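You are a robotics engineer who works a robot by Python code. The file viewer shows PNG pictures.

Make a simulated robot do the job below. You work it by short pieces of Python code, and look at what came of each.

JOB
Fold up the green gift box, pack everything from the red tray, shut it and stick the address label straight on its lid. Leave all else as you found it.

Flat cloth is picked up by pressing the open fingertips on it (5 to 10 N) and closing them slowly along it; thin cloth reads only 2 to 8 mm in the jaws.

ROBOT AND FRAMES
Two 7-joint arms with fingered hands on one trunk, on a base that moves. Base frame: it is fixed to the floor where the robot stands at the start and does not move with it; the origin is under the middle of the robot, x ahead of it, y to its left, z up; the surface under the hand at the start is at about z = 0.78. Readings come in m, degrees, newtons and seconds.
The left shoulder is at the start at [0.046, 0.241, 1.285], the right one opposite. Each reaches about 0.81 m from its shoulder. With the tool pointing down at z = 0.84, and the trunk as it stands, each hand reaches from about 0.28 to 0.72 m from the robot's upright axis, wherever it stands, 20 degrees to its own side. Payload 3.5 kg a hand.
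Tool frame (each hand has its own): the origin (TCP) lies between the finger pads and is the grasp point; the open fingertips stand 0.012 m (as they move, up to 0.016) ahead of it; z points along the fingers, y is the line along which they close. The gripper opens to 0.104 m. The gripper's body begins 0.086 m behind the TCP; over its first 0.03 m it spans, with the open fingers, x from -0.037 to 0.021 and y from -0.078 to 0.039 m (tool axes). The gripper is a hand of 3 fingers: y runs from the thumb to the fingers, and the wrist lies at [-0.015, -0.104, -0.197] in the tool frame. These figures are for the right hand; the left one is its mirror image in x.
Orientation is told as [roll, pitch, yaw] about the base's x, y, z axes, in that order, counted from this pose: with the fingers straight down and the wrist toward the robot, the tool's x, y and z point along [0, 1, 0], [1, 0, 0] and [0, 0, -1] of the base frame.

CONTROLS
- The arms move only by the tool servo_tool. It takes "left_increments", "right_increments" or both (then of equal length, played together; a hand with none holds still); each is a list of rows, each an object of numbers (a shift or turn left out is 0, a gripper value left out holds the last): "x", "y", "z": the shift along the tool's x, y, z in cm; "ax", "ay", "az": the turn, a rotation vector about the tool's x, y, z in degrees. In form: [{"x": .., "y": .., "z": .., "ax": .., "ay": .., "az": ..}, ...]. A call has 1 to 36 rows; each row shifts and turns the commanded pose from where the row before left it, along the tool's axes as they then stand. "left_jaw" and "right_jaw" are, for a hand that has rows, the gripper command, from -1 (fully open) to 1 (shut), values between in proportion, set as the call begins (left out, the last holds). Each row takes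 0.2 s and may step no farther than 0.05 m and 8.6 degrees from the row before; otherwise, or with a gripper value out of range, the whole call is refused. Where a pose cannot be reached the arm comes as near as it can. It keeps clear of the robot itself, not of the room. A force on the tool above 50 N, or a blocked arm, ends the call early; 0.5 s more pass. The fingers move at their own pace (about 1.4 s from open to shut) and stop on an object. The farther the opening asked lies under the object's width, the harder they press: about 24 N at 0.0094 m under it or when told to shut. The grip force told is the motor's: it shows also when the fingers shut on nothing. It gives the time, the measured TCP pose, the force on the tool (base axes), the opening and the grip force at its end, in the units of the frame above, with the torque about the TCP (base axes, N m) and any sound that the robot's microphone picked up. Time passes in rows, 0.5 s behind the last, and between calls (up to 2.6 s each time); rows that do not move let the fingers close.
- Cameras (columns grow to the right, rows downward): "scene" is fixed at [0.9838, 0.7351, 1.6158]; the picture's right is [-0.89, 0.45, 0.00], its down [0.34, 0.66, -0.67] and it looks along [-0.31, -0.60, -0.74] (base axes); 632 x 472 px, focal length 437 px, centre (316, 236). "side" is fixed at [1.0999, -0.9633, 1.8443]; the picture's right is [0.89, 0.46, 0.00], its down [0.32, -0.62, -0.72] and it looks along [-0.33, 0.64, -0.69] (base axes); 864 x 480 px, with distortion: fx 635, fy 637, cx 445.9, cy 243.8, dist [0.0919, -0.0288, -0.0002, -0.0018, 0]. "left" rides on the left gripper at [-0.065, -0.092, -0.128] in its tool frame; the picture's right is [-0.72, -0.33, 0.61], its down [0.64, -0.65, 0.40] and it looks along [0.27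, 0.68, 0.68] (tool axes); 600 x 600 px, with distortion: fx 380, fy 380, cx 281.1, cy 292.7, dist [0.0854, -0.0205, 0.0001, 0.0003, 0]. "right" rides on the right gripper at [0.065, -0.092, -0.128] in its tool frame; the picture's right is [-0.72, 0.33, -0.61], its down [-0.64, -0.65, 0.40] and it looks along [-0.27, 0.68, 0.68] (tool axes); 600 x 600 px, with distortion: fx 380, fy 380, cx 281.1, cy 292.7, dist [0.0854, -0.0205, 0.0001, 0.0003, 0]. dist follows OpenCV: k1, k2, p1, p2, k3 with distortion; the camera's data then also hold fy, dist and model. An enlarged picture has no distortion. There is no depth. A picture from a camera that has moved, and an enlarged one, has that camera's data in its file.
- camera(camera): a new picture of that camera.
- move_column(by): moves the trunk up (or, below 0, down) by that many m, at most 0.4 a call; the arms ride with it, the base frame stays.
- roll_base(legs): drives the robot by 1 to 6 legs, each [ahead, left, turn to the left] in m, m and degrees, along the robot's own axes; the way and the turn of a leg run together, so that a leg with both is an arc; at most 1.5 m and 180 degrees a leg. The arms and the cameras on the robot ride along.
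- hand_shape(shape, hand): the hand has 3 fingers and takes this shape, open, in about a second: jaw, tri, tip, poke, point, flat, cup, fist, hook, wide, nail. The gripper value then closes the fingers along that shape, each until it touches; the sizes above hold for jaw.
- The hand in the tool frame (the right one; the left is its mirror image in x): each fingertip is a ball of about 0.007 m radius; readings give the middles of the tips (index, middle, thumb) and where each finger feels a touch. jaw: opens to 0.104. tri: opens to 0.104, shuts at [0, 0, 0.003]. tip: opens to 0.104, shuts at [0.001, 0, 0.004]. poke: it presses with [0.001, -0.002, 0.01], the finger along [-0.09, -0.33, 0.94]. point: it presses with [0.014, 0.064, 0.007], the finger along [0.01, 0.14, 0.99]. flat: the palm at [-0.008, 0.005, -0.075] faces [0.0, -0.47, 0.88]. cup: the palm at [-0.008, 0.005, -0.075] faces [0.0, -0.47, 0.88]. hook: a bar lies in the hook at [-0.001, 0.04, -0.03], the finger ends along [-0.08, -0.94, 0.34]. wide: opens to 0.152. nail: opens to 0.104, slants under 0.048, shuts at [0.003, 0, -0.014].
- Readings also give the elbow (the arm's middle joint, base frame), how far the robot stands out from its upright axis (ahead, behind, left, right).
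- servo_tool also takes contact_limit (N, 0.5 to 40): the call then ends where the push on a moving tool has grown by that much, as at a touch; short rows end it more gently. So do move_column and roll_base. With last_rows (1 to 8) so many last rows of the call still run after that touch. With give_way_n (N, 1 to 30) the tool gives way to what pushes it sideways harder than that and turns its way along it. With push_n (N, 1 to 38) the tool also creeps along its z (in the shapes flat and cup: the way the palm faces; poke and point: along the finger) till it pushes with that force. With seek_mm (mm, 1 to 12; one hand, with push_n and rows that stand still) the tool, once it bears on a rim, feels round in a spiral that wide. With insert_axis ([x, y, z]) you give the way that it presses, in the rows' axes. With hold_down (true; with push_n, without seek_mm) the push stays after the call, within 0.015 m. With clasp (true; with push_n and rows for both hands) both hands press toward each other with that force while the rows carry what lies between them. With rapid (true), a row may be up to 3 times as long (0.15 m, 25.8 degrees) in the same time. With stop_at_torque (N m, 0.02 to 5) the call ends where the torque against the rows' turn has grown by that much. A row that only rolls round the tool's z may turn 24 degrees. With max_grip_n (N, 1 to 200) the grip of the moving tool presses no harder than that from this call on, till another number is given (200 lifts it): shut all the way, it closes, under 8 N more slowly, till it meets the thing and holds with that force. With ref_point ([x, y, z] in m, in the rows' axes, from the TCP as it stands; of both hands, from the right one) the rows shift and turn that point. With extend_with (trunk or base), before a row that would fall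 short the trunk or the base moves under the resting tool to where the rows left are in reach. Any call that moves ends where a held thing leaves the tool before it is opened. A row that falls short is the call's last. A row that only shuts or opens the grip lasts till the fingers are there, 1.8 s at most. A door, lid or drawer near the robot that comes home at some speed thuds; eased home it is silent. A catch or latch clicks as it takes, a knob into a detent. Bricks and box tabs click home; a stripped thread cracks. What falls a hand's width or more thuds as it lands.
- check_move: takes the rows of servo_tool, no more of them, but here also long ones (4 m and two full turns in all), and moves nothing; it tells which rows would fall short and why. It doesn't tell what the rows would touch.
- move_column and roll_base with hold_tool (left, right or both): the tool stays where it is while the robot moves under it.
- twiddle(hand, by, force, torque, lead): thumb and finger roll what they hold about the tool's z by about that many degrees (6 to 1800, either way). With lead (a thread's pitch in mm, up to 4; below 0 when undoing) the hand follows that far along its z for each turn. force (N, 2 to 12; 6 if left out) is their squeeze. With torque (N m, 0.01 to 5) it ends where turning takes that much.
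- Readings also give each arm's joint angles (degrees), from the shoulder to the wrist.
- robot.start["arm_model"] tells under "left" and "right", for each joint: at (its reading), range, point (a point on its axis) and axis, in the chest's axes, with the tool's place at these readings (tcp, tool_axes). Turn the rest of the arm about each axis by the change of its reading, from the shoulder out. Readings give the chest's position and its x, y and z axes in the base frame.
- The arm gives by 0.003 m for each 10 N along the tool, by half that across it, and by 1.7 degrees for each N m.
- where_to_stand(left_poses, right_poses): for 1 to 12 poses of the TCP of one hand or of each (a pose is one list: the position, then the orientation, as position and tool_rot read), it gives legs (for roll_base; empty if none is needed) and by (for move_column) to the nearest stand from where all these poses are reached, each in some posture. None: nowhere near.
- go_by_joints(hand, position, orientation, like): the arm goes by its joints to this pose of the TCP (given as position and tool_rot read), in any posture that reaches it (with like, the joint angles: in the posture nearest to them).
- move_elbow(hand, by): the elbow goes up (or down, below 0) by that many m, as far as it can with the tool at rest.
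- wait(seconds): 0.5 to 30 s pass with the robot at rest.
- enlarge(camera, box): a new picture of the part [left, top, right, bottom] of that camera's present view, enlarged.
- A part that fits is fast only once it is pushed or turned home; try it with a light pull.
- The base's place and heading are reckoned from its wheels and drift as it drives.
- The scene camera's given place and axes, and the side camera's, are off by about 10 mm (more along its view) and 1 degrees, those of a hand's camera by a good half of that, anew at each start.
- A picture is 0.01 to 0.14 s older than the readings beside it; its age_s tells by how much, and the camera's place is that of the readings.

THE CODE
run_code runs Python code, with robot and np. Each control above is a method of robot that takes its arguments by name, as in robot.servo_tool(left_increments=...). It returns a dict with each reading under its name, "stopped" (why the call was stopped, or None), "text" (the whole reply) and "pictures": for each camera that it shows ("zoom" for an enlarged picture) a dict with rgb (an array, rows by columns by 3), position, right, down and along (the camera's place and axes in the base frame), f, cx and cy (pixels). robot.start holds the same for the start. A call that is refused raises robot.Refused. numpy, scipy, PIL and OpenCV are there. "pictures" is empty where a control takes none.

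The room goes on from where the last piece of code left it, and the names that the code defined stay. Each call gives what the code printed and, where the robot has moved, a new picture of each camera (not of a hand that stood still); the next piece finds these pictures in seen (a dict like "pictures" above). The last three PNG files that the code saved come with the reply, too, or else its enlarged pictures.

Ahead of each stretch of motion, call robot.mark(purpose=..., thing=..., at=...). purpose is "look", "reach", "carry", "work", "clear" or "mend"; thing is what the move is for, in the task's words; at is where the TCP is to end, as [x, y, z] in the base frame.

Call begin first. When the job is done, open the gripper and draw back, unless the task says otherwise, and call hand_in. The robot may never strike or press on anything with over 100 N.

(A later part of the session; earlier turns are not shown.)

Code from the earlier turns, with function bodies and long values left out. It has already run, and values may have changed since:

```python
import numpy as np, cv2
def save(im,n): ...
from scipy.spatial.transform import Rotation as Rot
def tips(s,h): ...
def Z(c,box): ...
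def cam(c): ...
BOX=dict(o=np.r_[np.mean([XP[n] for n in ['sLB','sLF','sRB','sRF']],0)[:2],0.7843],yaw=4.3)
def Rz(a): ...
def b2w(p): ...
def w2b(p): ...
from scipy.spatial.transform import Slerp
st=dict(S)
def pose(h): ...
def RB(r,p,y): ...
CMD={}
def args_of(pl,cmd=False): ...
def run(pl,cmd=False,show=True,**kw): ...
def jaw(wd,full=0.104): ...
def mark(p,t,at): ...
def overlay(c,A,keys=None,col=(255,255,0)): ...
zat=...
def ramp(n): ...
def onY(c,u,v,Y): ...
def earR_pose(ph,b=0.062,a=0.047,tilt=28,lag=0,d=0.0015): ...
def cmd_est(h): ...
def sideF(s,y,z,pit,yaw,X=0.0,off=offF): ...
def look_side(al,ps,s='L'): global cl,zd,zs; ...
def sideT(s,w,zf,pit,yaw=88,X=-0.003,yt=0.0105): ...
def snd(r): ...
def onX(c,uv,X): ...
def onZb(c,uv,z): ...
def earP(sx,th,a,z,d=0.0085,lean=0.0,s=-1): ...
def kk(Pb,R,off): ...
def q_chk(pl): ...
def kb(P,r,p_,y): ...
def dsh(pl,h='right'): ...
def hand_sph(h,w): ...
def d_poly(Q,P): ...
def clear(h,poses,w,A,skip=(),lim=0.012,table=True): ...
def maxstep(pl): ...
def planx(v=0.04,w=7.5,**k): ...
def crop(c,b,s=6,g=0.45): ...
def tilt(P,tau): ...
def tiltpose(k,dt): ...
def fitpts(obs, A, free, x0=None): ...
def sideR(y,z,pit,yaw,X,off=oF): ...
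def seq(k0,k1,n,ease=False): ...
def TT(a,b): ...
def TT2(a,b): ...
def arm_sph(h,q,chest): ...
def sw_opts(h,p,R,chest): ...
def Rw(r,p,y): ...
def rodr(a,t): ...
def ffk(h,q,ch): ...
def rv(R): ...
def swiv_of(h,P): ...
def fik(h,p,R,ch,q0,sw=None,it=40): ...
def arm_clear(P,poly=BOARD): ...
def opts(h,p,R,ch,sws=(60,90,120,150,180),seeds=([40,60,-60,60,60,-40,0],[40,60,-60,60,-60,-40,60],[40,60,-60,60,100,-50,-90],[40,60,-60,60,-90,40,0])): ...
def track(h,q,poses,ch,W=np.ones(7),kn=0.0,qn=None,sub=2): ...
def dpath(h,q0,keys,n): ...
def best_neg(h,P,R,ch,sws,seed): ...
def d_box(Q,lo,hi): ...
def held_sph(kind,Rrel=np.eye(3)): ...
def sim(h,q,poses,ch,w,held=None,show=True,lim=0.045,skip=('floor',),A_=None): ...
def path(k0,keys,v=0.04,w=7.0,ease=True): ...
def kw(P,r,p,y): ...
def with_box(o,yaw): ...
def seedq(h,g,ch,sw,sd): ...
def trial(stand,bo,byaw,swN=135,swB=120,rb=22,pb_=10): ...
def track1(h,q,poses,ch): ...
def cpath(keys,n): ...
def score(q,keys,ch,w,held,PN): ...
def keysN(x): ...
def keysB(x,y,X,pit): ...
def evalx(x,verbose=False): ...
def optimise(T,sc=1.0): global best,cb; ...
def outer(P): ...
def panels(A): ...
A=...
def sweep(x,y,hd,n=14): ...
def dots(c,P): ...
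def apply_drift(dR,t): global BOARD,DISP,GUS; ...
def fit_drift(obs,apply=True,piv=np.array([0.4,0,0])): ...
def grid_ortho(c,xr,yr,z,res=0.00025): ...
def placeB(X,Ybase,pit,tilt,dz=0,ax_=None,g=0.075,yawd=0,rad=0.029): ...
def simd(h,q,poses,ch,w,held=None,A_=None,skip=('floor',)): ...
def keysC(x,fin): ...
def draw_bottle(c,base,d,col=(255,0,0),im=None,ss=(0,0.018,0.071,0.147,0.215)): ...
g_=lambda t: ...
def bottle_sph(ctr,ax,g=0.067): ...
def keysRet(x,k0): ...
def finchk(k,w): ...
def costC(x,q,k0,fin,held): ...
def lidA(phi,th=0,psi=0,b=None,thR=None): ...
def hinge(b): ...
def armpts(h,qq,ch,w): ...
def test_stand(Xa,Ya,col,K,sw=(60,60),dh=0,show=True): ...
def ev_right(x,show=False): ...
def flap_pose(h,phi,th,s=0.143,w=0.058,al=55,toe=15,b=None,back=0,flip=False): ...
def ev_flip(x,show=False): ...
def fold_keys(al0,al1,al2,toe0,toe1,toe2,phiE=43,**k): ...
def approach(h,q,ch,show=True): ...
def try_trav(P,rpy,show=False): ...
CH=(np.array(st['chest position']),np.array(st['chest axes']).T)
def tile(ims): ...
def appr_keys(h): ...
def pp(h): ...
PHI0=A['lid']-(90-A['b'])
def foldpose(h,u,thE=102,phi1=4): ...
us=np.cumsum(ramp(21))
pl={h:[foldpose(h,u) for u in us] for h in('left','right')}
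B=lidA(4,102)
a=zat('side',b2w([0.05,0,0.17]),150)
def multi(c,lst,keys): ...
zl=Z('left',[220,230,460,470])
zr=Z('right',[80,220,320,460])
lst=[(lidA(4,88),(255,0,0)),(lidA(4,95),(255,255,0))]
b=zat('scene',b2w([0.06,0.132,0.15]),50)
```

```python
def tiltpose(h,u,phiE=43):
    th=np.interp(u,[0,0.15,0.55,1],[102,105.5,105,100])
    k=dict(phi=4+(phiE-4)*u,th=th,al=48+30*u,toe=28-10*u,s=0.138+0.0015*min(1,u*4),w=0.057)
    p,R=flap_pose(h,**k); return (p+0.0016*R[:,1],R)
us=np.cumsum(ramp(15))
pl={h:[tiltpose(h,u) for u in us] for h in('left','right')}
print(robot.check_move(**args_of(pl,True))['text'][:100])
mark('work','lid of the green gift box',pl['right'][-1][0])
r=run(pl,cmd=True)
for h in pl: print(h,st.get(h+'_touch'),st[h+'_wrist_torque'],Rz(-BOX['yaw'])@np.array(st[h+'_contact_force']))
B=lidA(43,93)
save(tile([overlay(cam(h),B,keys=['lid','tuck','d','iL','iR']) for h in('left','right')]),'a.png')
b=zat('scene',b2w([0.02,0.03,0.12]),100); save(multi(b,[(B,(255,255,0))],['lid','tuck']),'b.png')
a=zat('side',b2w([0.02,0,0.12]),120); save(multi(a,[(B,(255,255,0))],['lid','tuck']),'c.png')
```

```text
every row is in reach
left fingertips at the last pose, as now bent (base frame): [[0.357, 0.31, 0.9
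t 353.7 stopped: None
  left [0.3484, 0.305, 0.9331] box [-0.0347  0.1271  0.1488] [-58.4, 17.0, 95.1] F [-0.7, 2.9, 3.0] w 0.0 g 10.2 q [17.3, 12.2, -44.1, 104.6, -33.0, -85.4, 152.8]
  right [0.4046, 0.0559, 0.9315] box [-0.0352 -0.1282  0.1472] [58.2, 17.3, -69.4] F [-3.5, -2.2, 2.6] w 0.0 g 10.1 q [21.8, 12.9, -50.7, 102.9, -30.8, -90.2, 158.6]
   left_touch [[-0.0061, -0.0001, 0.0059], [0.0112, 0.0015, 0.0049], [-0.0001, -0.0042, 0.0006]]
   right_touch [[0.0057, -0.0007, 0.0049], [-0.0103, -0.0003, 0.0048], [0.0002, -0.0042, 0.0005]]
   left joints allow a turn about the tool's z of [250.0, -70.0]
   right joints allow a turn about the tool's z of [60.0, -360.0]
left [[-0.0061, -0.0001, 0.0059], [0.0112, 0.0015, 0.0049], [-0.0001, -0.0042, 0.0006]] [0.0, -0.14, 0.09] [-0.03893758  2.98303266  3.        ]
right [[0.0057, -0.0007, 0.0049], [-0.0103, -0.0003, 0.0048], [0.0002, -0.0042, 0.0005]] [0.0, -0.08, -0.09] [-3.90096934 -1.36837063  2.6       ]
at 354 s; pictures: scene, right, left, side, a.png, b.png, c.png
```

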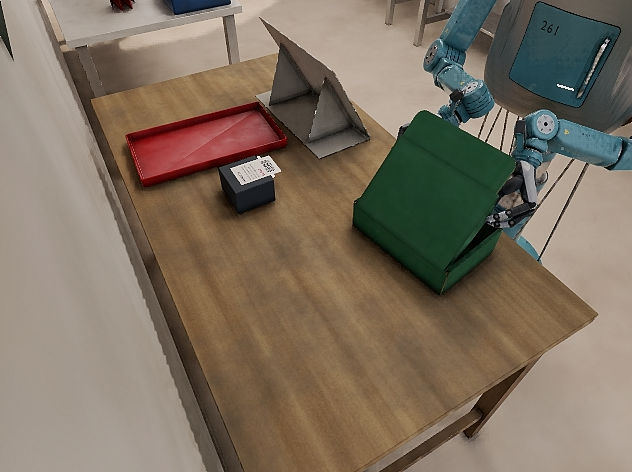

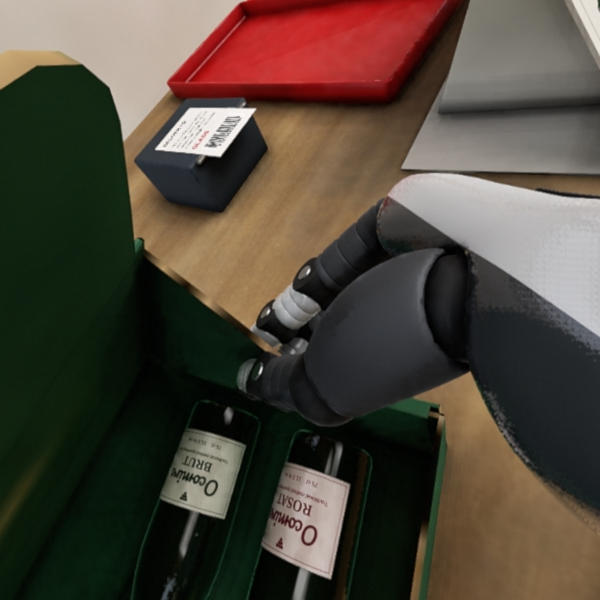

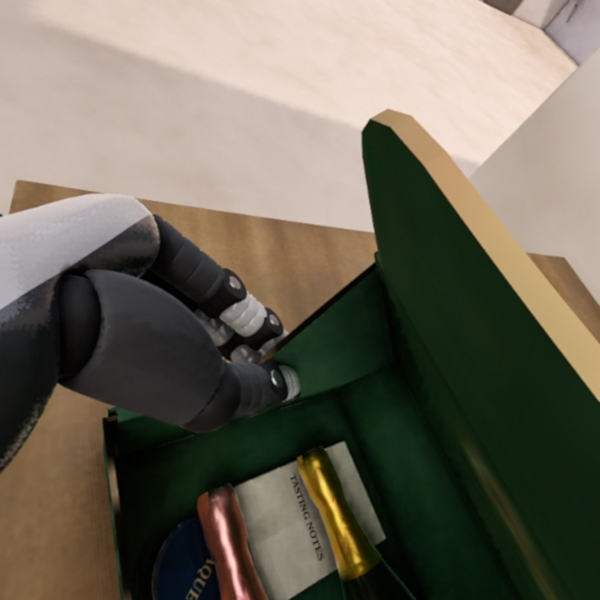

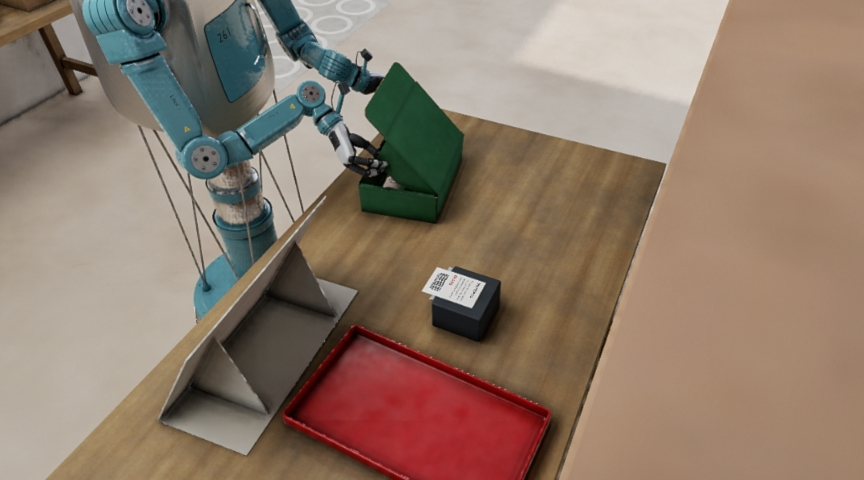

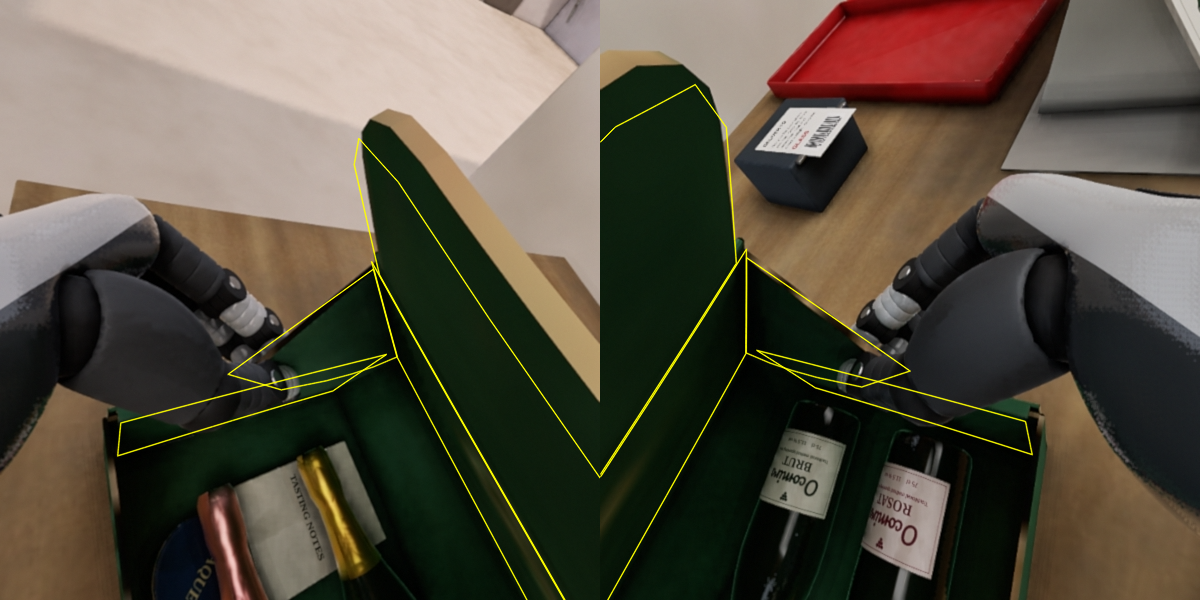

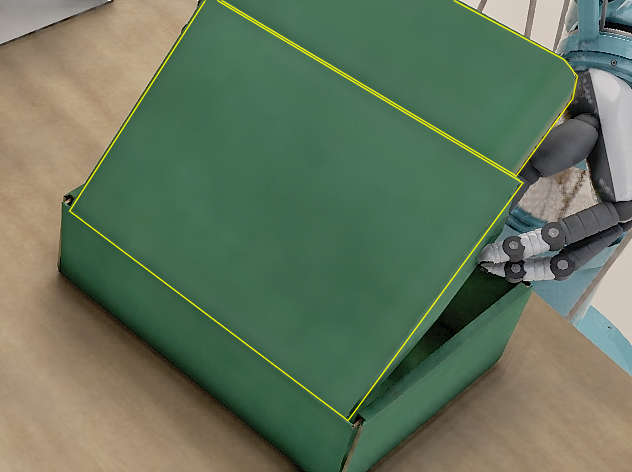

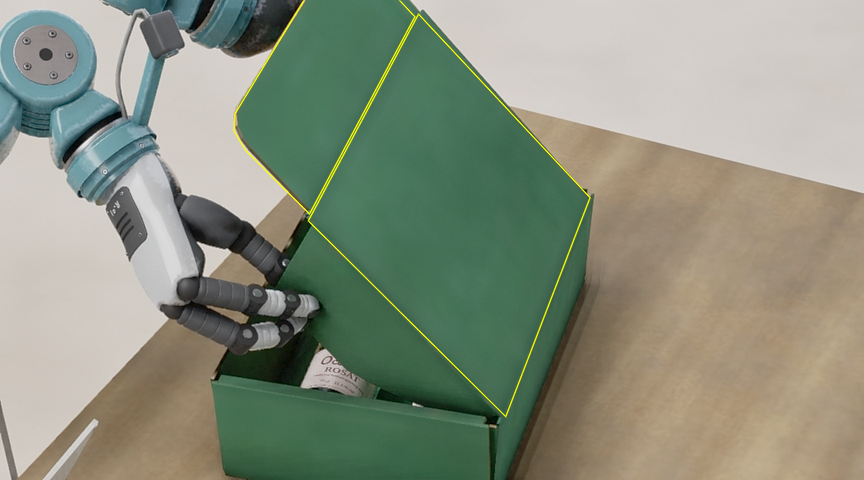

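```python
a=zat('side',b2w([0.04,-0.135,0.09]),55); b=zat('scene',b2w([0.04,0.135,0.09]),45)
save(multi(a,[],[]),'a.png'); save(multi(b,[],[]),'b.png')
PHI=42.5; LL=0.1885
def lidpt(phi,s,d,Y,b=None):
    f=np.radians(phi); return hinge(A['b'] if b is None else b)+s*np.array([-np.sin(f),0,np.cos(f)])+d*np.array([-np.cos(f),0,-np.sin(f)])+np.array([0,Y,0])
WR=0.05; THB=np.array([0,-WR/2-0.0078,0.003])
def tuck_pose(phi,psi,off=0.005,Y=-0.05,yaw=8,pit=None,df=-0.008,u0=0.056,w=WR):
    ps_=np.radians(psi); u=u0-0.0085*ps_; s=LL+u*np.cos(ps_)+off*np.sin(ps_); d=u*np.sin(ps_)-off*np.cos(ps_)
    D=(w+0.015)*np.cos(np.radians(yaw))
    if pit is None: pit=min(3,-(np.degrees(np.arcsin(np.clip((d-df)/D,-1,1)))-(90-phi)))
    R=RB(0,pit,yaw); return (b2w(lidpt(phi,s,d,Y))-R@np.array([0,-w/2-0.0078,0.003]),R)
def pair_clear(qL,qR_,wL,wR_):
    GL=armpts('left',qL,CH,wL); GR=armpts('right',qR_,CH,wR_)
    D=np.linalg.norm(GL[0][:,None]-GR[0][None],axis=2)-GL[1][:,None]-GR[1][None]; j=np.unravel_index(D.argmin(),D.shape); return '%.0f %s/%s'%(D.min()*1000,GL[2][j[0]],GR[2][j[1]])
def hand_panel(h,k,w,B,keys,skipn=()):
    Hs,r_,nm=hand_sph(h,w); Q=w2b(k[0]+Hs@k[1].T); PN=panels(B); out=[]
    m=np.array([n not in skipn for n in nm]); nm=np.array(nm)[m]
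    for pn in keys:
        d=d_poly(Q[m],PN[pn])-r_[m]-0.0015; out.append('%s %.0f %s'%(pn,d.min()*1000,nm[d.argmin()]))
    return ', '.join(out)
qL=st['left_joint angles']
for psi in(0,15,30,45,60,70,80): print(psi,'left:',hand_panel('left',pose('left'),0.003,lidA(PHI,93,psi),['tuck']))
k0=pose('right')
def flap_dirs(h,phi=PHI):
    f=np.radians(phi); Rb=Rz(BOX['yaw']); return Rb@np.array([-np.sin(f),0,np.cos(f)]),Rb@np.array([-np.cos(f),0,-np.sin(f)]),Rb@np.array([0,1. if h=='left' else -1.,0])
S_,M_,O_=flap_dirs('right')
t0_=tuck_pose(PHI,0,off=0.016)
def mixR(Ra,Rb,u): return Slerp([0,1],Rot.from_matrix([Ra,Rb]))(u).as_matrix()
keys=[(k0[0]+0.035*S_+0.018*M_,k0[1]),(k0[0]+0.05*S_+0.025*M_+0.055*O_,mixR(k0[1],t0_[1],0.12)),(b2w([-0.065,-0.195,0.275]),mixR(k0[1],t0_[1],0.5)),(b2w([-0.03,-0.11,0.305]),mixR(k0[1],t0_[1],0.88)),t0_]
ps=path(k0,keys,v=0.025,w=7)
o=track('right',st['right_joint angles'],ps,CH); B=lidA(PHI,91,0)
for i,(k,(q,P,e)) in enumerate(zip(ps,o)): print(i,w2b(k[0]).round(3),hand_panel('right',k,WR,B,['tuck','lid','dR']),'|',pair_clear(qL,q,0.003,WR),q.round(0).astype(int).tolist(),'%.4f'%e)
q=o[-1][0]
for psi in(0,20,40,55,65):
    k=tuck_pose(PHI,psi); q=track('right',q,[k],CH,sub=4)[-1][0]; print('psi',psi,hand_panel('right',k,WR,lidA(PHI,91,psi),['tuck','lid']),pair_clear(qL,q,0.003,WR),q.round(0).astype(int).tolist())
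```

```text
0 left: tuck 29 cam
15 left: tuck 29 cam
30 left: tuck 18 thB
45 left: tuck -0 thB
60 left: tuck -7 thB
70 left: tuck -12 thP
80 left: tuck -11 thP
0 [-0.045 -0.127  0.151] tuck 39 cam, lid 49 th, dR 14 mid | 63 fore/fore [21, 14, -51, 105, -32, -91, 159] 0.0000
1 [-0.055 -0.126  0.154] tuck 50 cam, lid 54 th, dR 15 mid | 63 fore/fore [20, 14, -52, 108, -32, -93, 158] 0.0000
2 [-0.066 -0.126  0.158] tuck 61 th, lid 60 th, dR 17 idx | 66 fore/fore [18, 14, -52, 110, -33, -95, 158] 0.0000
3 [-0.074 -0.133  0.162] tuck 64 th, lid 64 th, dR 26 idx | 78 fore/fore [18, 17, -52, 114, -32, -95, 156] 0.0000
4 [-0.079 -0.149  0.164] tuck 68 th, lid 68 th, dR 30 th | 99 fore/fore [17, 21, -52, 117, -30, -94, 154] 0.0000
5 [-0.083 -0.167  0.165] tuck 73 th, lid 73 th, dR 33 th | 123 fore/fore [16, 25, -51, 120, -27, -93, 151] 0.0000
6 [-0.087 -0.183  0.167] tuck 80 th, lid 80 th, dR 43 th | 148 fore/fore [16, 31, -50, 124, -24, -91, 148] 0.0000
7 [-0.087 -0.186  0.177] tuck 77 th, lid 78 th, dR 50 th | 158 fore/cam [18, 34, -50, 126, -19, -90, 142] 0.0000
8 [-0.083 -0.188  0.196] tuck 68 th, lid 73 th, dR 58 th | 165 fore/cam [21, 37, -49, 129, -13, -91, 135] 0.0000
9 [-0.078 -0.191  0.221] tuck 55 th, lid 70 th, dR 69 th | 176 fore/cam [26, 40, -48, 132, -5, -92, 126] 0.0000
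10 [-0.072 -0.193  0.248] tuck 44 th, lid 74 th, dR 79 th | 190 fore/cam [32, 42, -46, 134, 4, -93, 118] 0.0000
11 [-0.067 -0.194  0.269] tuck 44 th, lid 82 th, dR 88 th | 202 fore/cam [37, 44, -45, 134, 13, -94, 109] 0.0000
12 [-0.063 -0.194  0.28 ] tuck 47 th, lid 87 th, dR 92 idx | 208 fore/cam [42, 45, -45, 132, 20, -93, 101] 0.0000
13 [-0.057 -0.185  0.288] tuck 43 th, lid 85 idx, dR 89 idx | 204 cam/cam [47, 44, -46, 129, 25, -93, 93] 0.0000
14 [-0.05  -0.17   0.295] tuck 34 th, lid 79 idx, dR 83 idx | 194 cam/cam [52, 41, -48, 126, 29, -94, 86] 0.0000
15 [-0.043 -0.152  0.3  ] tuck 24 th, lid 76 idx, dR 80 idx | 181 cam/cam [56, 38, -50, 122, 32, -95, 79] 0.0000
16 [-0.036 -0.134  0.303] tuck 20 th, lid 74 mid, dR 78 mid | 169 cam/cam [60, 34, -52, 117, 35, -95, 73] 0.0000
17 [-0.032 -0.117  0.305] tuck 20 th, lid 75 mid, dR 79 mid | 157 cam/cam [63, 30, -54, 113, 36, -96, 68] 0.0000
18 [-0.028 -0.1    0.303] tuck 20 th, lid 75 mid, dR 81 mid | 145 cam/cam [66, 27, -56, 109, 38, -96, 64] 0.0000
19 [-0.025 -0.086  0.297] tuck 17 th, lid 70 mid, dR 81 mid | 130 cam/cam [67, 25, -58, 106, 38, -95, 62] 0.0000
20 [-0.022 -0.074  0.291] tuck 14 th, lid 65 mid, dR 82 mid | 117 cam/cam [67, 22, -60, 103, 37, -94, 60] 0.0000
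21 [-0.02  -0.063  0.284] tuck 12 th, lid 60 idx, dR 85 mid | 106 cam/cam [68, 20, -61, 101, 37, -94, 59] 0.0000
22 [-0.018 -0.054  0.279] tuck 10 th, lid 56 th, dR 89 mid | 96 cam/cam [68, 19, -62, 99, 37, -93, 57] 0.0000
23 [-0.017 -0.045  0.274] tuck 7 th, lid 50 th, dR 93 mid | 87 cam/cam [69, 17, -63, 97, 37, -92, 56] 0.0000
psi 0 tuck -4 th, lid 41 idx 81 cam/cam [67, 18, -63, 99, 36, -93, 57]
psi 20 tuck -3 th, lid 23 idx 69 cam/cam [65, 19, -65, 101, 35, -92, 59]
psi 40 tuck -3 th, lid 7 idx 57 cam/cam [63, 19, -66, 101, 33, -91, 60]
psi 55 tuck -4 th, lid -1 idx 48 cam/cam [62, 19, -66, 100, 32, -89, 60]
psi 65 tuck -4 th, lid -2 idx 44 cam/cam [61, 20, -68, 102, 27, -87, 61]
at 354 s; pictures: a.png, b.png
```

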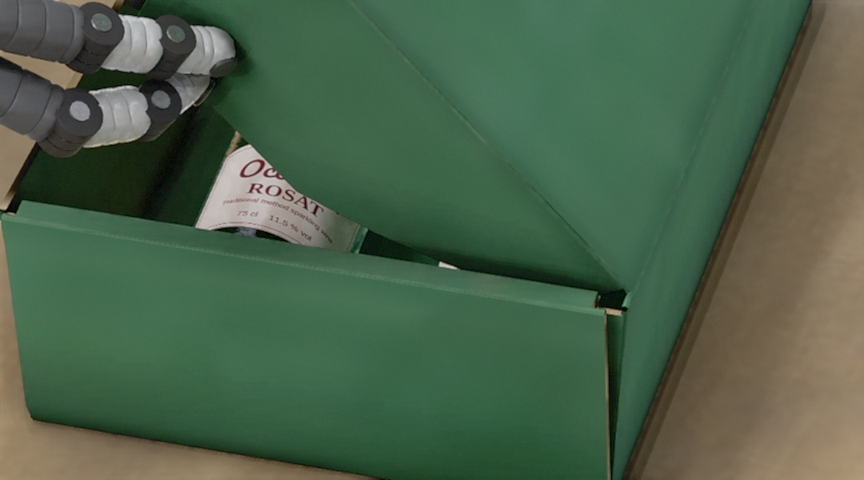

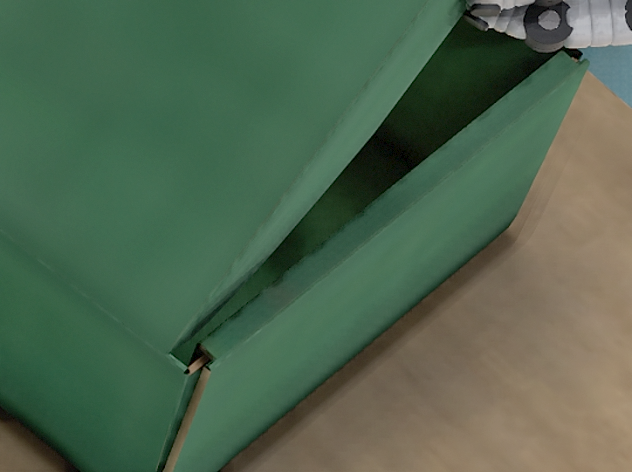

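```python
def holdL(al,toe,phi=43,th=100):
    p,R=flap_pose('left',phi=phi,th=th,al=al,toe=toe,s=0.1395,w=0.057); return (p+0.0016*R[:,1],R)
for al,toe in((78,26),(78,33),(70,26),(70,32),(62,26),(62,32),(55,28)):
    k=holdL(al,toe); k=(k[0]+pose('left')[0]-CMD['left'][0],k[1]); o=track('left',qL,seq(pose('left'),k,4),CH)[-1]
    print(al,toe,[hand_panel('left',k,0.003,lidA(PHI,93,psi),['tuck'])[5:] for psi in(45,60,70,80)],hand_panel('left',k,0.003,B,['f','oL']),o[0].round(0).astype(int).tolist(),'%.4f'%o[2],pair_clear(o[0],q,0.003,WR))
```

```text
78 26 ['3 thB', '-3 thP', '-9 thP', '-9 thP'] f 69 mid, oL 43 mid [16, 17, -42, 109, -26, -77, 152] 0.0000 60 cam/cam
78 33 ['8 thB', '-1 thP', '-6 thP', '-8 thP'] f 70 mid, oL 41 mid [14, 22, -41, 110, -20, -69, 152] 0.0000 79 cam/cam
70 26 ['16 thB', '5 thB', '-3 thP', '-10 thP'] f 67 midP, oL 42 mid [14, 18, -45, 106, -36, -72, 161] 0.0000 63 cam/cam
70 32 ['20 thB', '9 thP', '1 thP', '-6 thP'] f 68 midP, oL 41 mid [13, 22, -44, 108, -32, -65, 161] 0.0000 78 cam/cam
62 26 ['29 thB', '16 thB', '7 thP', '-2 thP'] f 61 palm, oL 41 mid [13, 18, -48, 102, -48, -68, 171] 0.0000 72 cam/cam
62 32 ['32 thB', '19 thP', '9 thP', '1 thP'] f 61 palm, oL 40 mid [11, 22, -47, 103, -46, -61, 171] 0.0000 87 cam/cam
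55 28 ['41 thB', '27 thB', '16 thP', '6 thP'] f 52 palm, oL 40 mid [6, 14, -41, 97, -62, -57, 172] 0.0160 86 cam/cam
at 354 s; pictures: none, as the robot has not moved
```

```python
kR=CMD['right']
keys=[(k0[0]+0.033*S_+0.015*M_,k0[1]),(k0[0]+0.048*S_+0.015*M_+0.05*O_,mixR(k0[1],t0_[1],0.15)),(b2w([-0.062,-0.19,0.27]),mixR(k0[1],t0_[1],0.52)),(b2w([-0.03,-0.11,0.303]),mixR(k0[1],t0_[1],0.88)),t0_]
psR=[kR]+path(kR,keys,v=0.03,w=7.5)
n=len(psR); kL=CMD['left']; gL=holdL(68,31)
psL=[kL]*4+seq(kL,gL,n-8,True)+[gL]*4
pl={'left':psL,'right':psR}
print(n,robot.check_move(**args_of(pl,True))['text'][:60])
mark('reach','tuck flap of the lid',t0_[0])
r=run(pl,cmd=True,right_jaw=jaw(WR))
for h in pl: print(h,st.get(h+'_touch'),st[h+'_wrist_torque'],Rz(-BOX['yaw'])@np.array(st[h+'_contact_force']))
B=lidA(PHI,91)
save(tile([multi(cam(h),[(B,(255,255,0))],['lid','tuck']) for h in('left','right')]),'a.png')
a=zat('side',b2w([0.0,0,0.17]),130); save(multi(a,[(B,(255,255,0))],['lid','tuck']),'c.png')
print(w2b(tips(st,'right')),st['right_fingertips'])
```

```text
24 every row is in reach
left fingertips at the last pose, as n
t 361.0 stopped: None
  left [0.35, 0.3058, 0.9316] box [-0.0329  0.1275  0.1473] [-70.4, 18.4, 81.8] F [-0.9, 3.4, 0.8] w 0.0 g 10.3 q [6.6, 13.9, -35.8, 106.2, -38.9, -60.4, 153.9]
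  right [0.4051, 0.1386, 1.0572] box [-0.0163 -0.0477  0.2729] [0.3, 2.9, 20.9] F [0.0, 0.5, -0.7] w 0.05 g 0.1 q [67.3, 16.6, -61.0, 96.7, 35.8, -92.8, 54.8]
   left_touch [[-0.0064, 0.0018, 0.0068], [0.0141, 0.0059, 0.0111], [-0.0013, -0.0122, -0.0138]]
   left joints allow a turn about the tool's z of [340.0, -100.0]
   right joints allow a turn about the tool's z of [100.0, -110.0]
left [[-0.0064, 0.0018, 0.0068], [0.0141, 0.0059, 0.0111], [-0.0013, -0.0122, -0.0138]] [0.19, 0.26, 0.39] [-0.12298345  3.51495022  0.8       ]
right None [-0.04, 0.04, 0.02] [ 0.11096651  0.48753096 -0.7       ]
[[ 0.01399382 -0.03742823  0.26733223]
 [ 0.01608259 -0.05420249  0.26755865]
 [-0.0488922  -0.05241826  0.27156281]] [[0.0059, 0.0317, 0.004], [-0.011, 0.0314, 0.0037], [-0.0001, -0.0328, 0.003]]
at 361 s; pictures: scene, right, left, side, a.png, c.png
```

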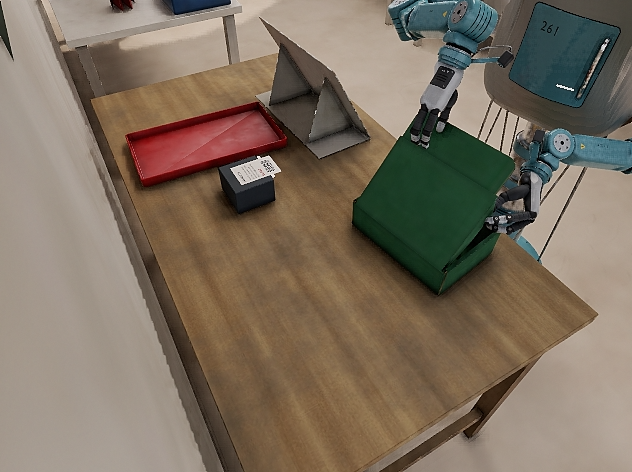

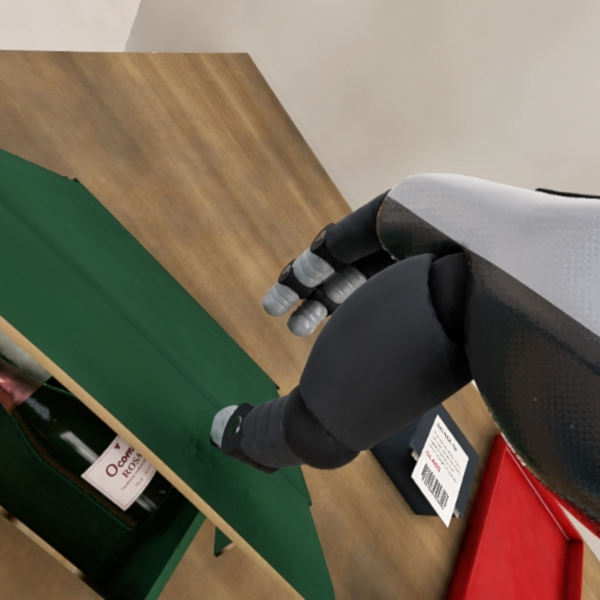

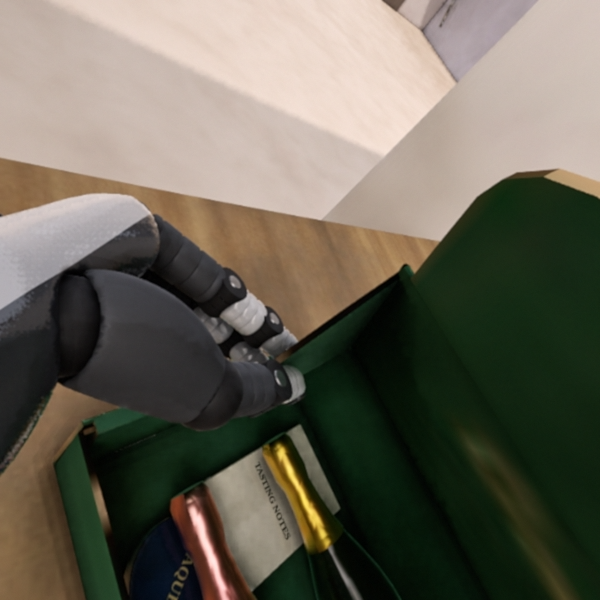

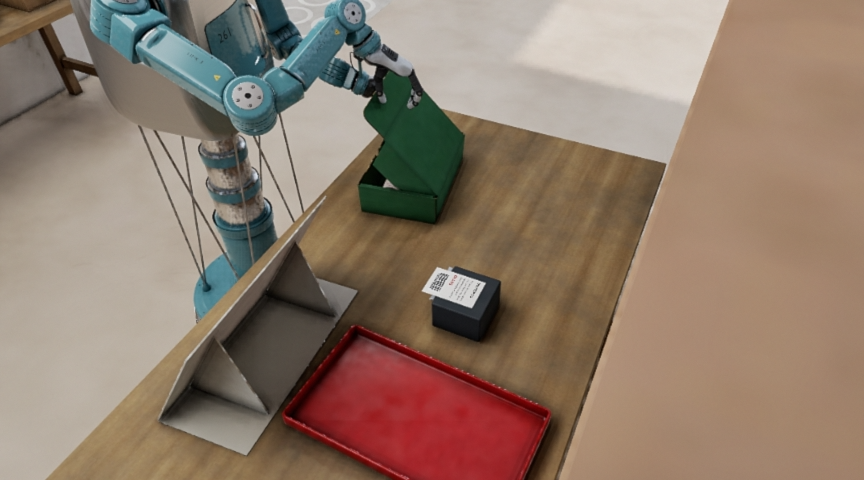

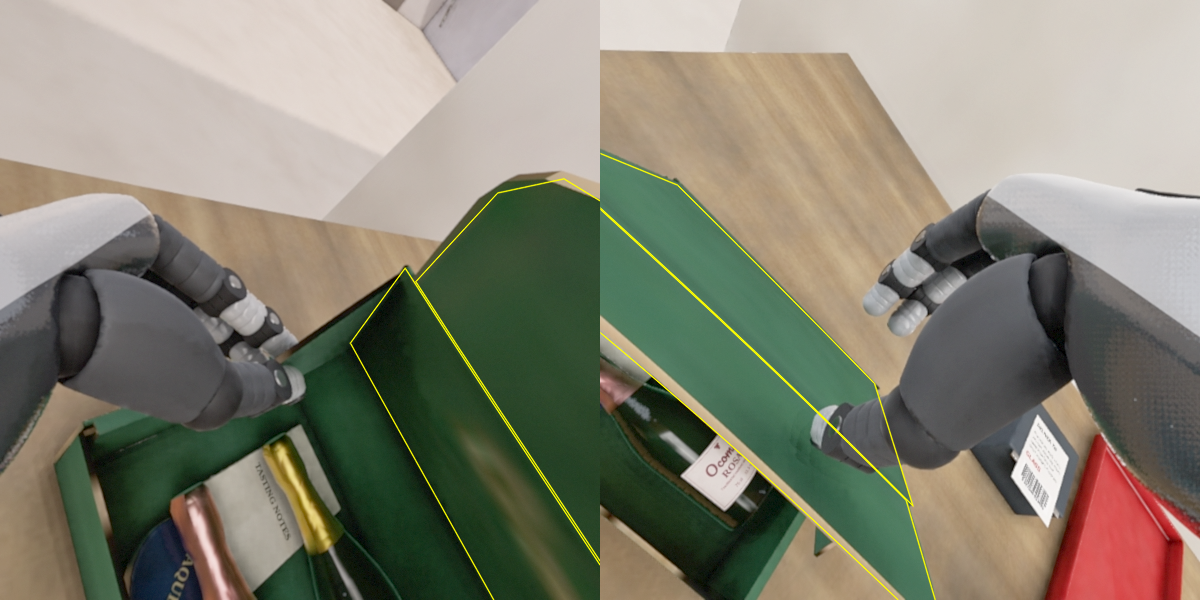

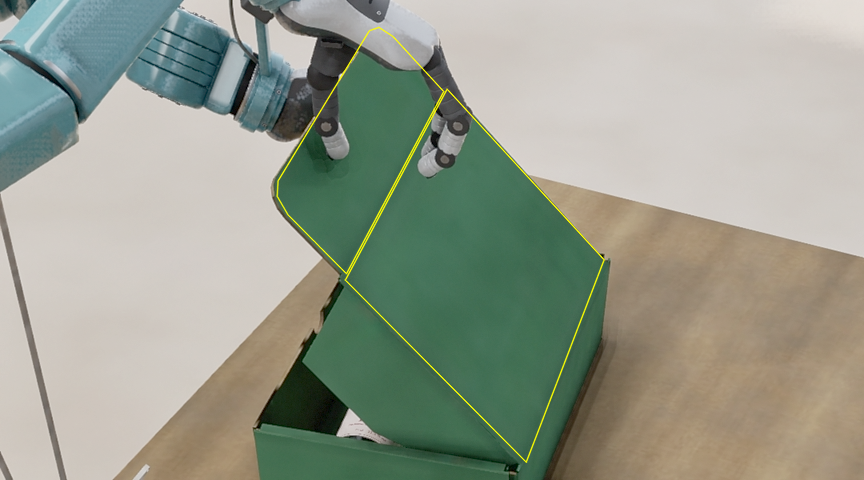

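```python
us=np.cumsum(ramp(11))
ps=[tuck_pose(PHI,0,off=0.012),tuck_pose(PHI,0,off=0.007)]+[tuck_pose(PHI,63*u,off=0.0055-0.0015*u,df=-0.011) for u in us]
mark('work','tuck flap of the lid',ps[-1][0])
r=run({'right':ps},cmd=True)
for h in('left','right'): print(h,st.get(h+'_touch'),st[h+'_wrist_torque'],Rz(-BOX['yaw'])@np.array(st[h+'_contact_force']))
B=lidA(PHI,91,60)
save(tile([multi(cam(h),[(B,(255,255,0))],['lid','tuck','f','o']) for h in('left','right')]),'a.png')
a=zat('side',b2w([0.0,0,0.13]),130); save(multi(a,[(B,(255,255,0))],['lid','tuck','f','o']),'c.png')
print(w2b(tips(st,'right')),st['right_fingertips'])
```

```text
t 364.0 stopped: None
  left [0.3518, 0.304, 0.9298] box [-0.0316  0.1254  0.1455] [-70.9, 18.2, 81.4] F [2.6, 2.4, -1.1] w 0.0 g 9.8 q [6.7, 13.9, -35.9, 105.5, -39.5, -59.4, 154.4]
  right [0.3832, 0.1341, 1.0032] box [-0.0387 -0.0472  0.2189] [0.2, -4.0, 21.0] F [-2.4, -0.4, 7.5] w 0.0505 g 0.0 q [59.2, 21.2, -67.1, 105.7, 23.4, -86.7, 62.1]
   left_touch [[-0.0057, 0.0003, 0.0057], [0.0139, 0.0073, 0.0112], [0.0004, -0.0085, -0.0121]]
   right_touch [None, None, [-0.0046, -0.0357, 0.0112]]
   right joints allow a turn about the tool's z of [130.0, -150.0]
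left [[-0.0057, 0.0003, 0.0057], [0.0139, 0.0073, 0.0112], [0.0004, -0.0085, -0.0121]] [0.21, 0.05, 0.26] [ 3.06780023  1.76312273 -1.1       ]
right [None, None, [-0.0046, -0.0357, 0.0112]] [-0.16, 0.26, -0.03] [-2.4289218   0.14261449  7.5       ]
[[-0.00793846 -0.03684681  0.21714159]
 [-0.00584736 -0.05362087  0.21736109]
 [-0.07089718 -0.05115298  0.21422726]] [[0.0059, 0.0317, 0.004], [-0.011, 0.0314, 0.0037], [0.0007, -0.0327, 0.0024]]
at 364 s; pictures: scene, right, side, a.png, c.png
```

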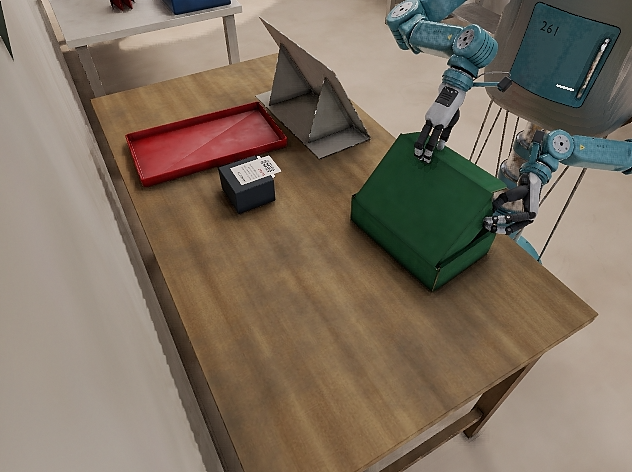

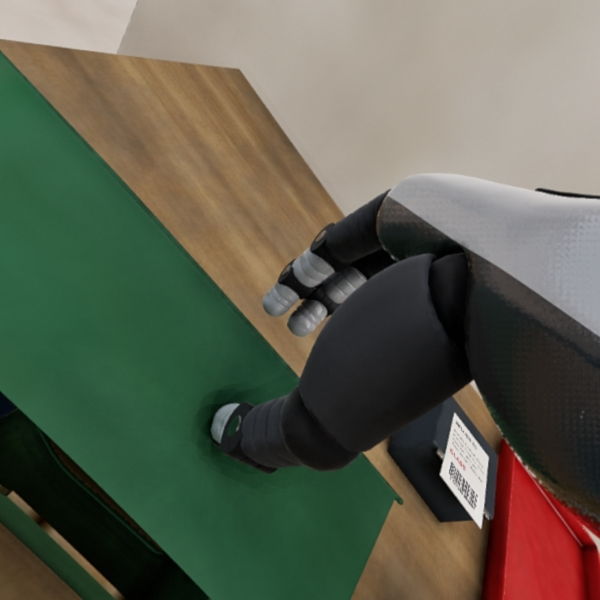

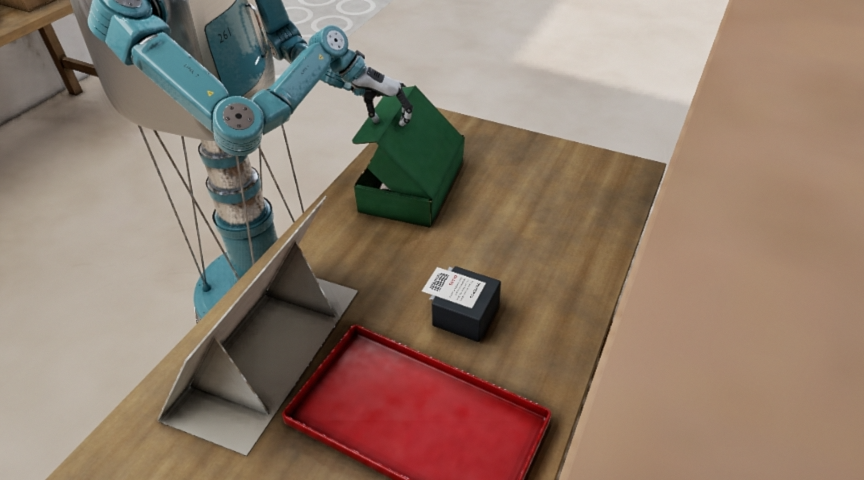

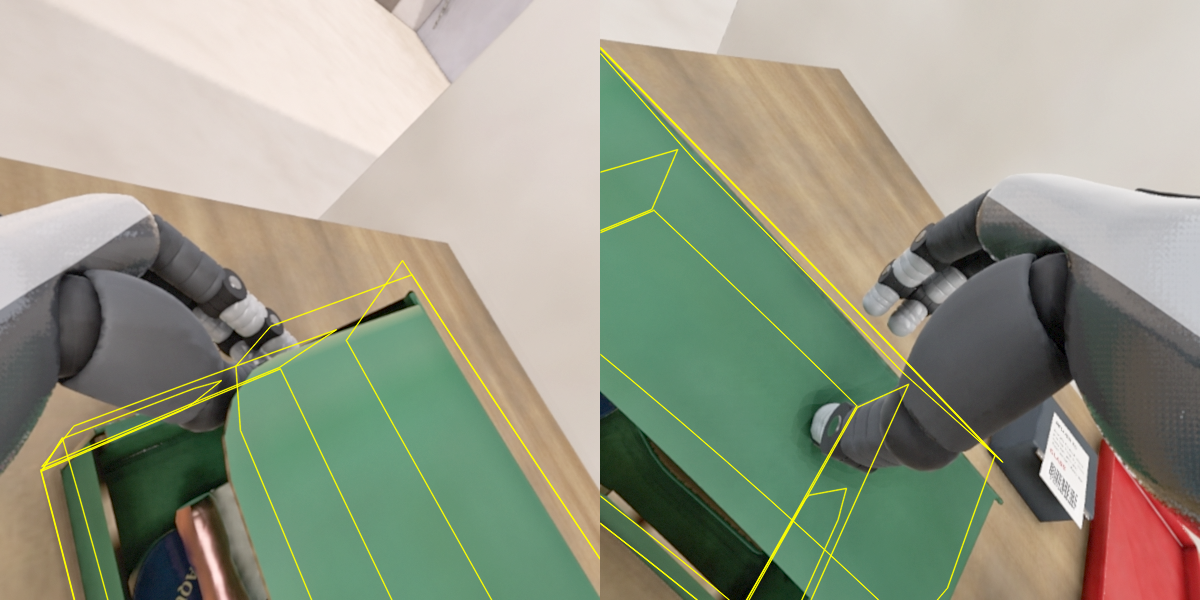

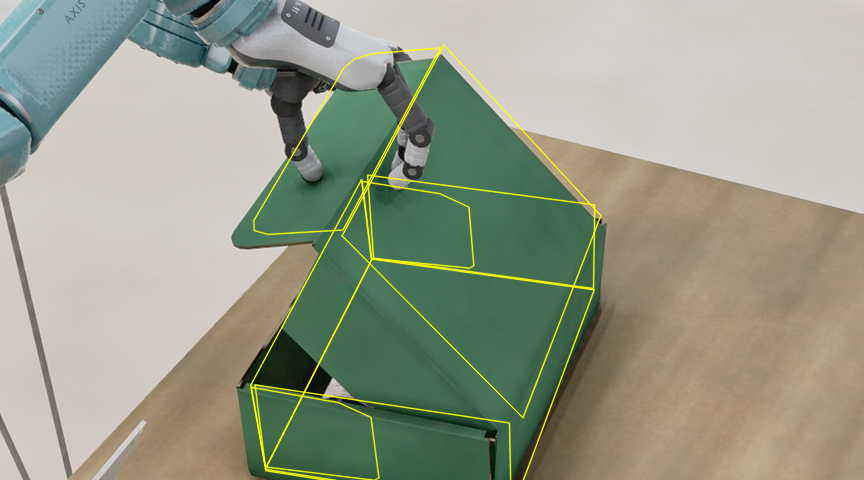

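```python
cl=cam('left'); cr=cam('right')
a=zat('side',b2w([0.0,-0.03,0.11]),115); b=zat('scene',b2w([0.03,0.02,0.10]),105)
save(multi(a,[],[]),'a.png'); save(cv2.resize(multi(b,[],[]),None,fx=1.5,fy=1.5),'b.png'); save(tile([multi(cl,[],[]),multi(cr,[],[])]),'c.png')
```

```text
at 364 s; pictures: a.png, b.png, c.png
```

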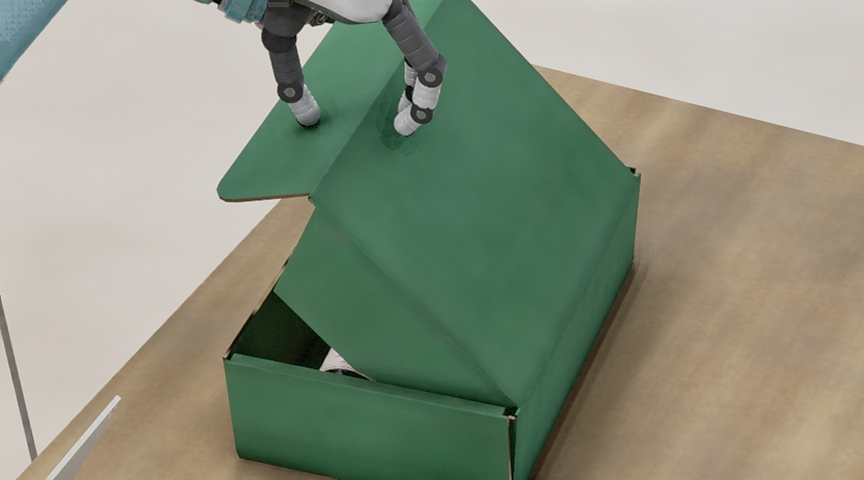

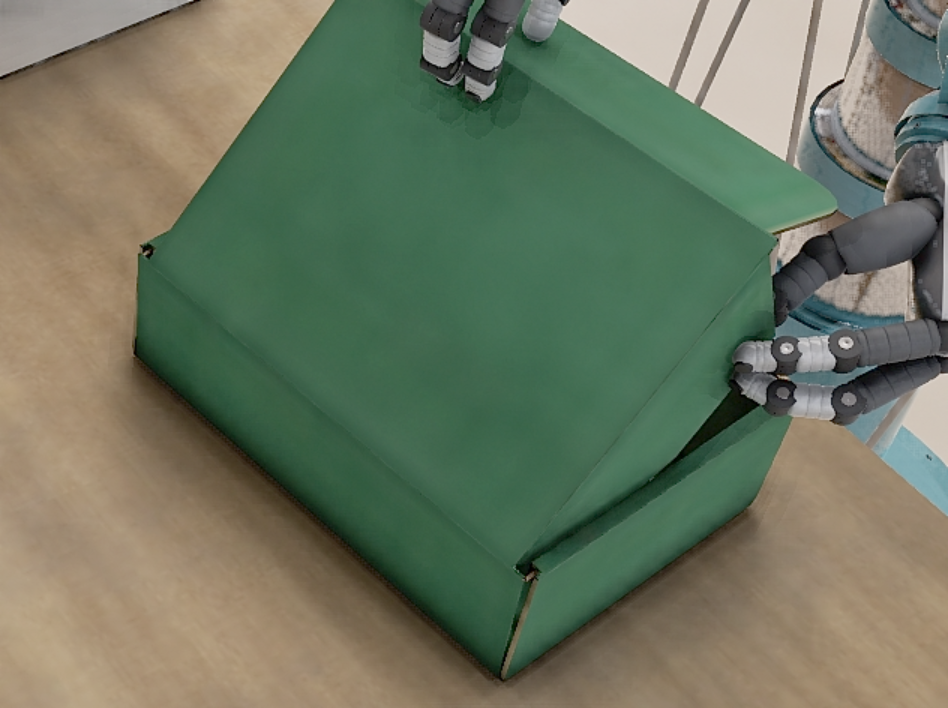

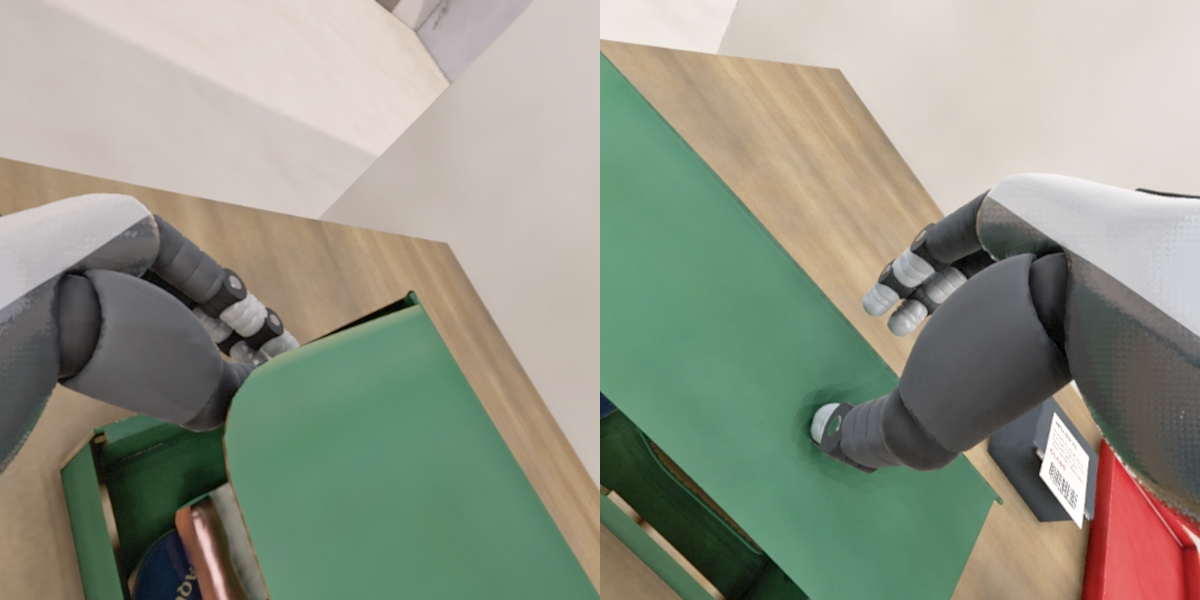

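```python
obs=[(a,(312,199),'lid',1),(a,(512,417),'b',1),(a,(637,174),'b',2),(a,(224,357),'f',1),(a,(237,457),'f',0),(a,(277,291),'dR',5),(a,(223,197),'tuck',2),
 (b,np.array((146,250))/1.5,'b',1),(b,np.array((528,574))/1.5,'b',2),(b,np.array((503,678))/1.5,'b',3),(b,np.array((135,352))/1.5,'b',0),(b,np.array((776,240))/1.5,'lid',2),(b,np.array((835,204))/1.5,'tuck',5),
 (cl,(411,295),'lid',2),(cl,(97,435),'f',2),(cr,(399,501),'lid',1)]
obs=[(c,np.array(uv,float),k,i) for c,uv,k,i in obs]
B=fitpts(obs,lidA(PHI,90,50),['x','y','yaw','lid','tuck','b','f'])
print(BOX, 'phi',B['lid']-(90-B['b']))
save(multi(a,[(B,(255,255,0))],['lid','tuck','f','o','b']),'a.png'); save(tile([multi(c,[(B,(255,255,0))],['lid','tuck','f','o']) for c in(cl,cr)]),'c.png')
def lidcoord(Pb,phi,b):
    f=np.radians(phi); d=Pb-hinge(b); return np.array([d@[-np.sin(f),0,np.cos(f)],d@[-np.cos(f),0,-np.sin(f)],d[1]])
phi=B['lid']-(90-B['b']); 
for T_ in w2b(tips(st,'right')):
    s,d,Y=lidcoord(T_,phi,B['b']); t=np.radians(B['tuck']); print('s %.4f d %.4f Y %.4f | u %.4f off %.4f'%(s,d,Y,(s-LL)*np.cos(t)+d*np.sin(t),(s-LL)*np.sin(t)-d*np.cos(t)))
print(w2b(CMD['right'][0]),w2b(pose('right')[0]))
```

```text
{'x': np.float64(1.3), 'y': np.float64(-12.8), 'yaw': np.float64(-3.8), 'lid': np.float64(47.0), 'tuck': np.float64(64.1), 'b': np.float64(87.2), 'f': np.float64(90.4)} res mm [-0.8 -0.8  1.8 -0.1  0.1  0.5  1.   1.6  0.1 -2.9 -0.5 -2.5 -2.1  0.1 -3.1  2.2 -0.1  3.4 -1.8 -1.   1.   1.2  1.2  1.6 -0.   0.3  0.5 -0.7 -0.4  2.2  3.2  4.4]
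{'o': array([0.41171098, 0.17592174, 0.7843    ]), 'yaw': np.float64(9.033516771749666)} phi 44.142762784581215
s 0.1714 d -0.0183 Y -0.0244 | u -0.0239 off -0.0074
s 0.1694 d -0.0207 Y -0.0410 | u -0.0270 off -0.0082
s 0.2124 d 0.0282 Y -0.0429 | u 0.0358 off 0.0092
[-0.03350648 -0.03498645  0.21720169] [-0.03472387 -0.03682644  0.2189    ]
at 364 s; pictures: a.png, c.png
```

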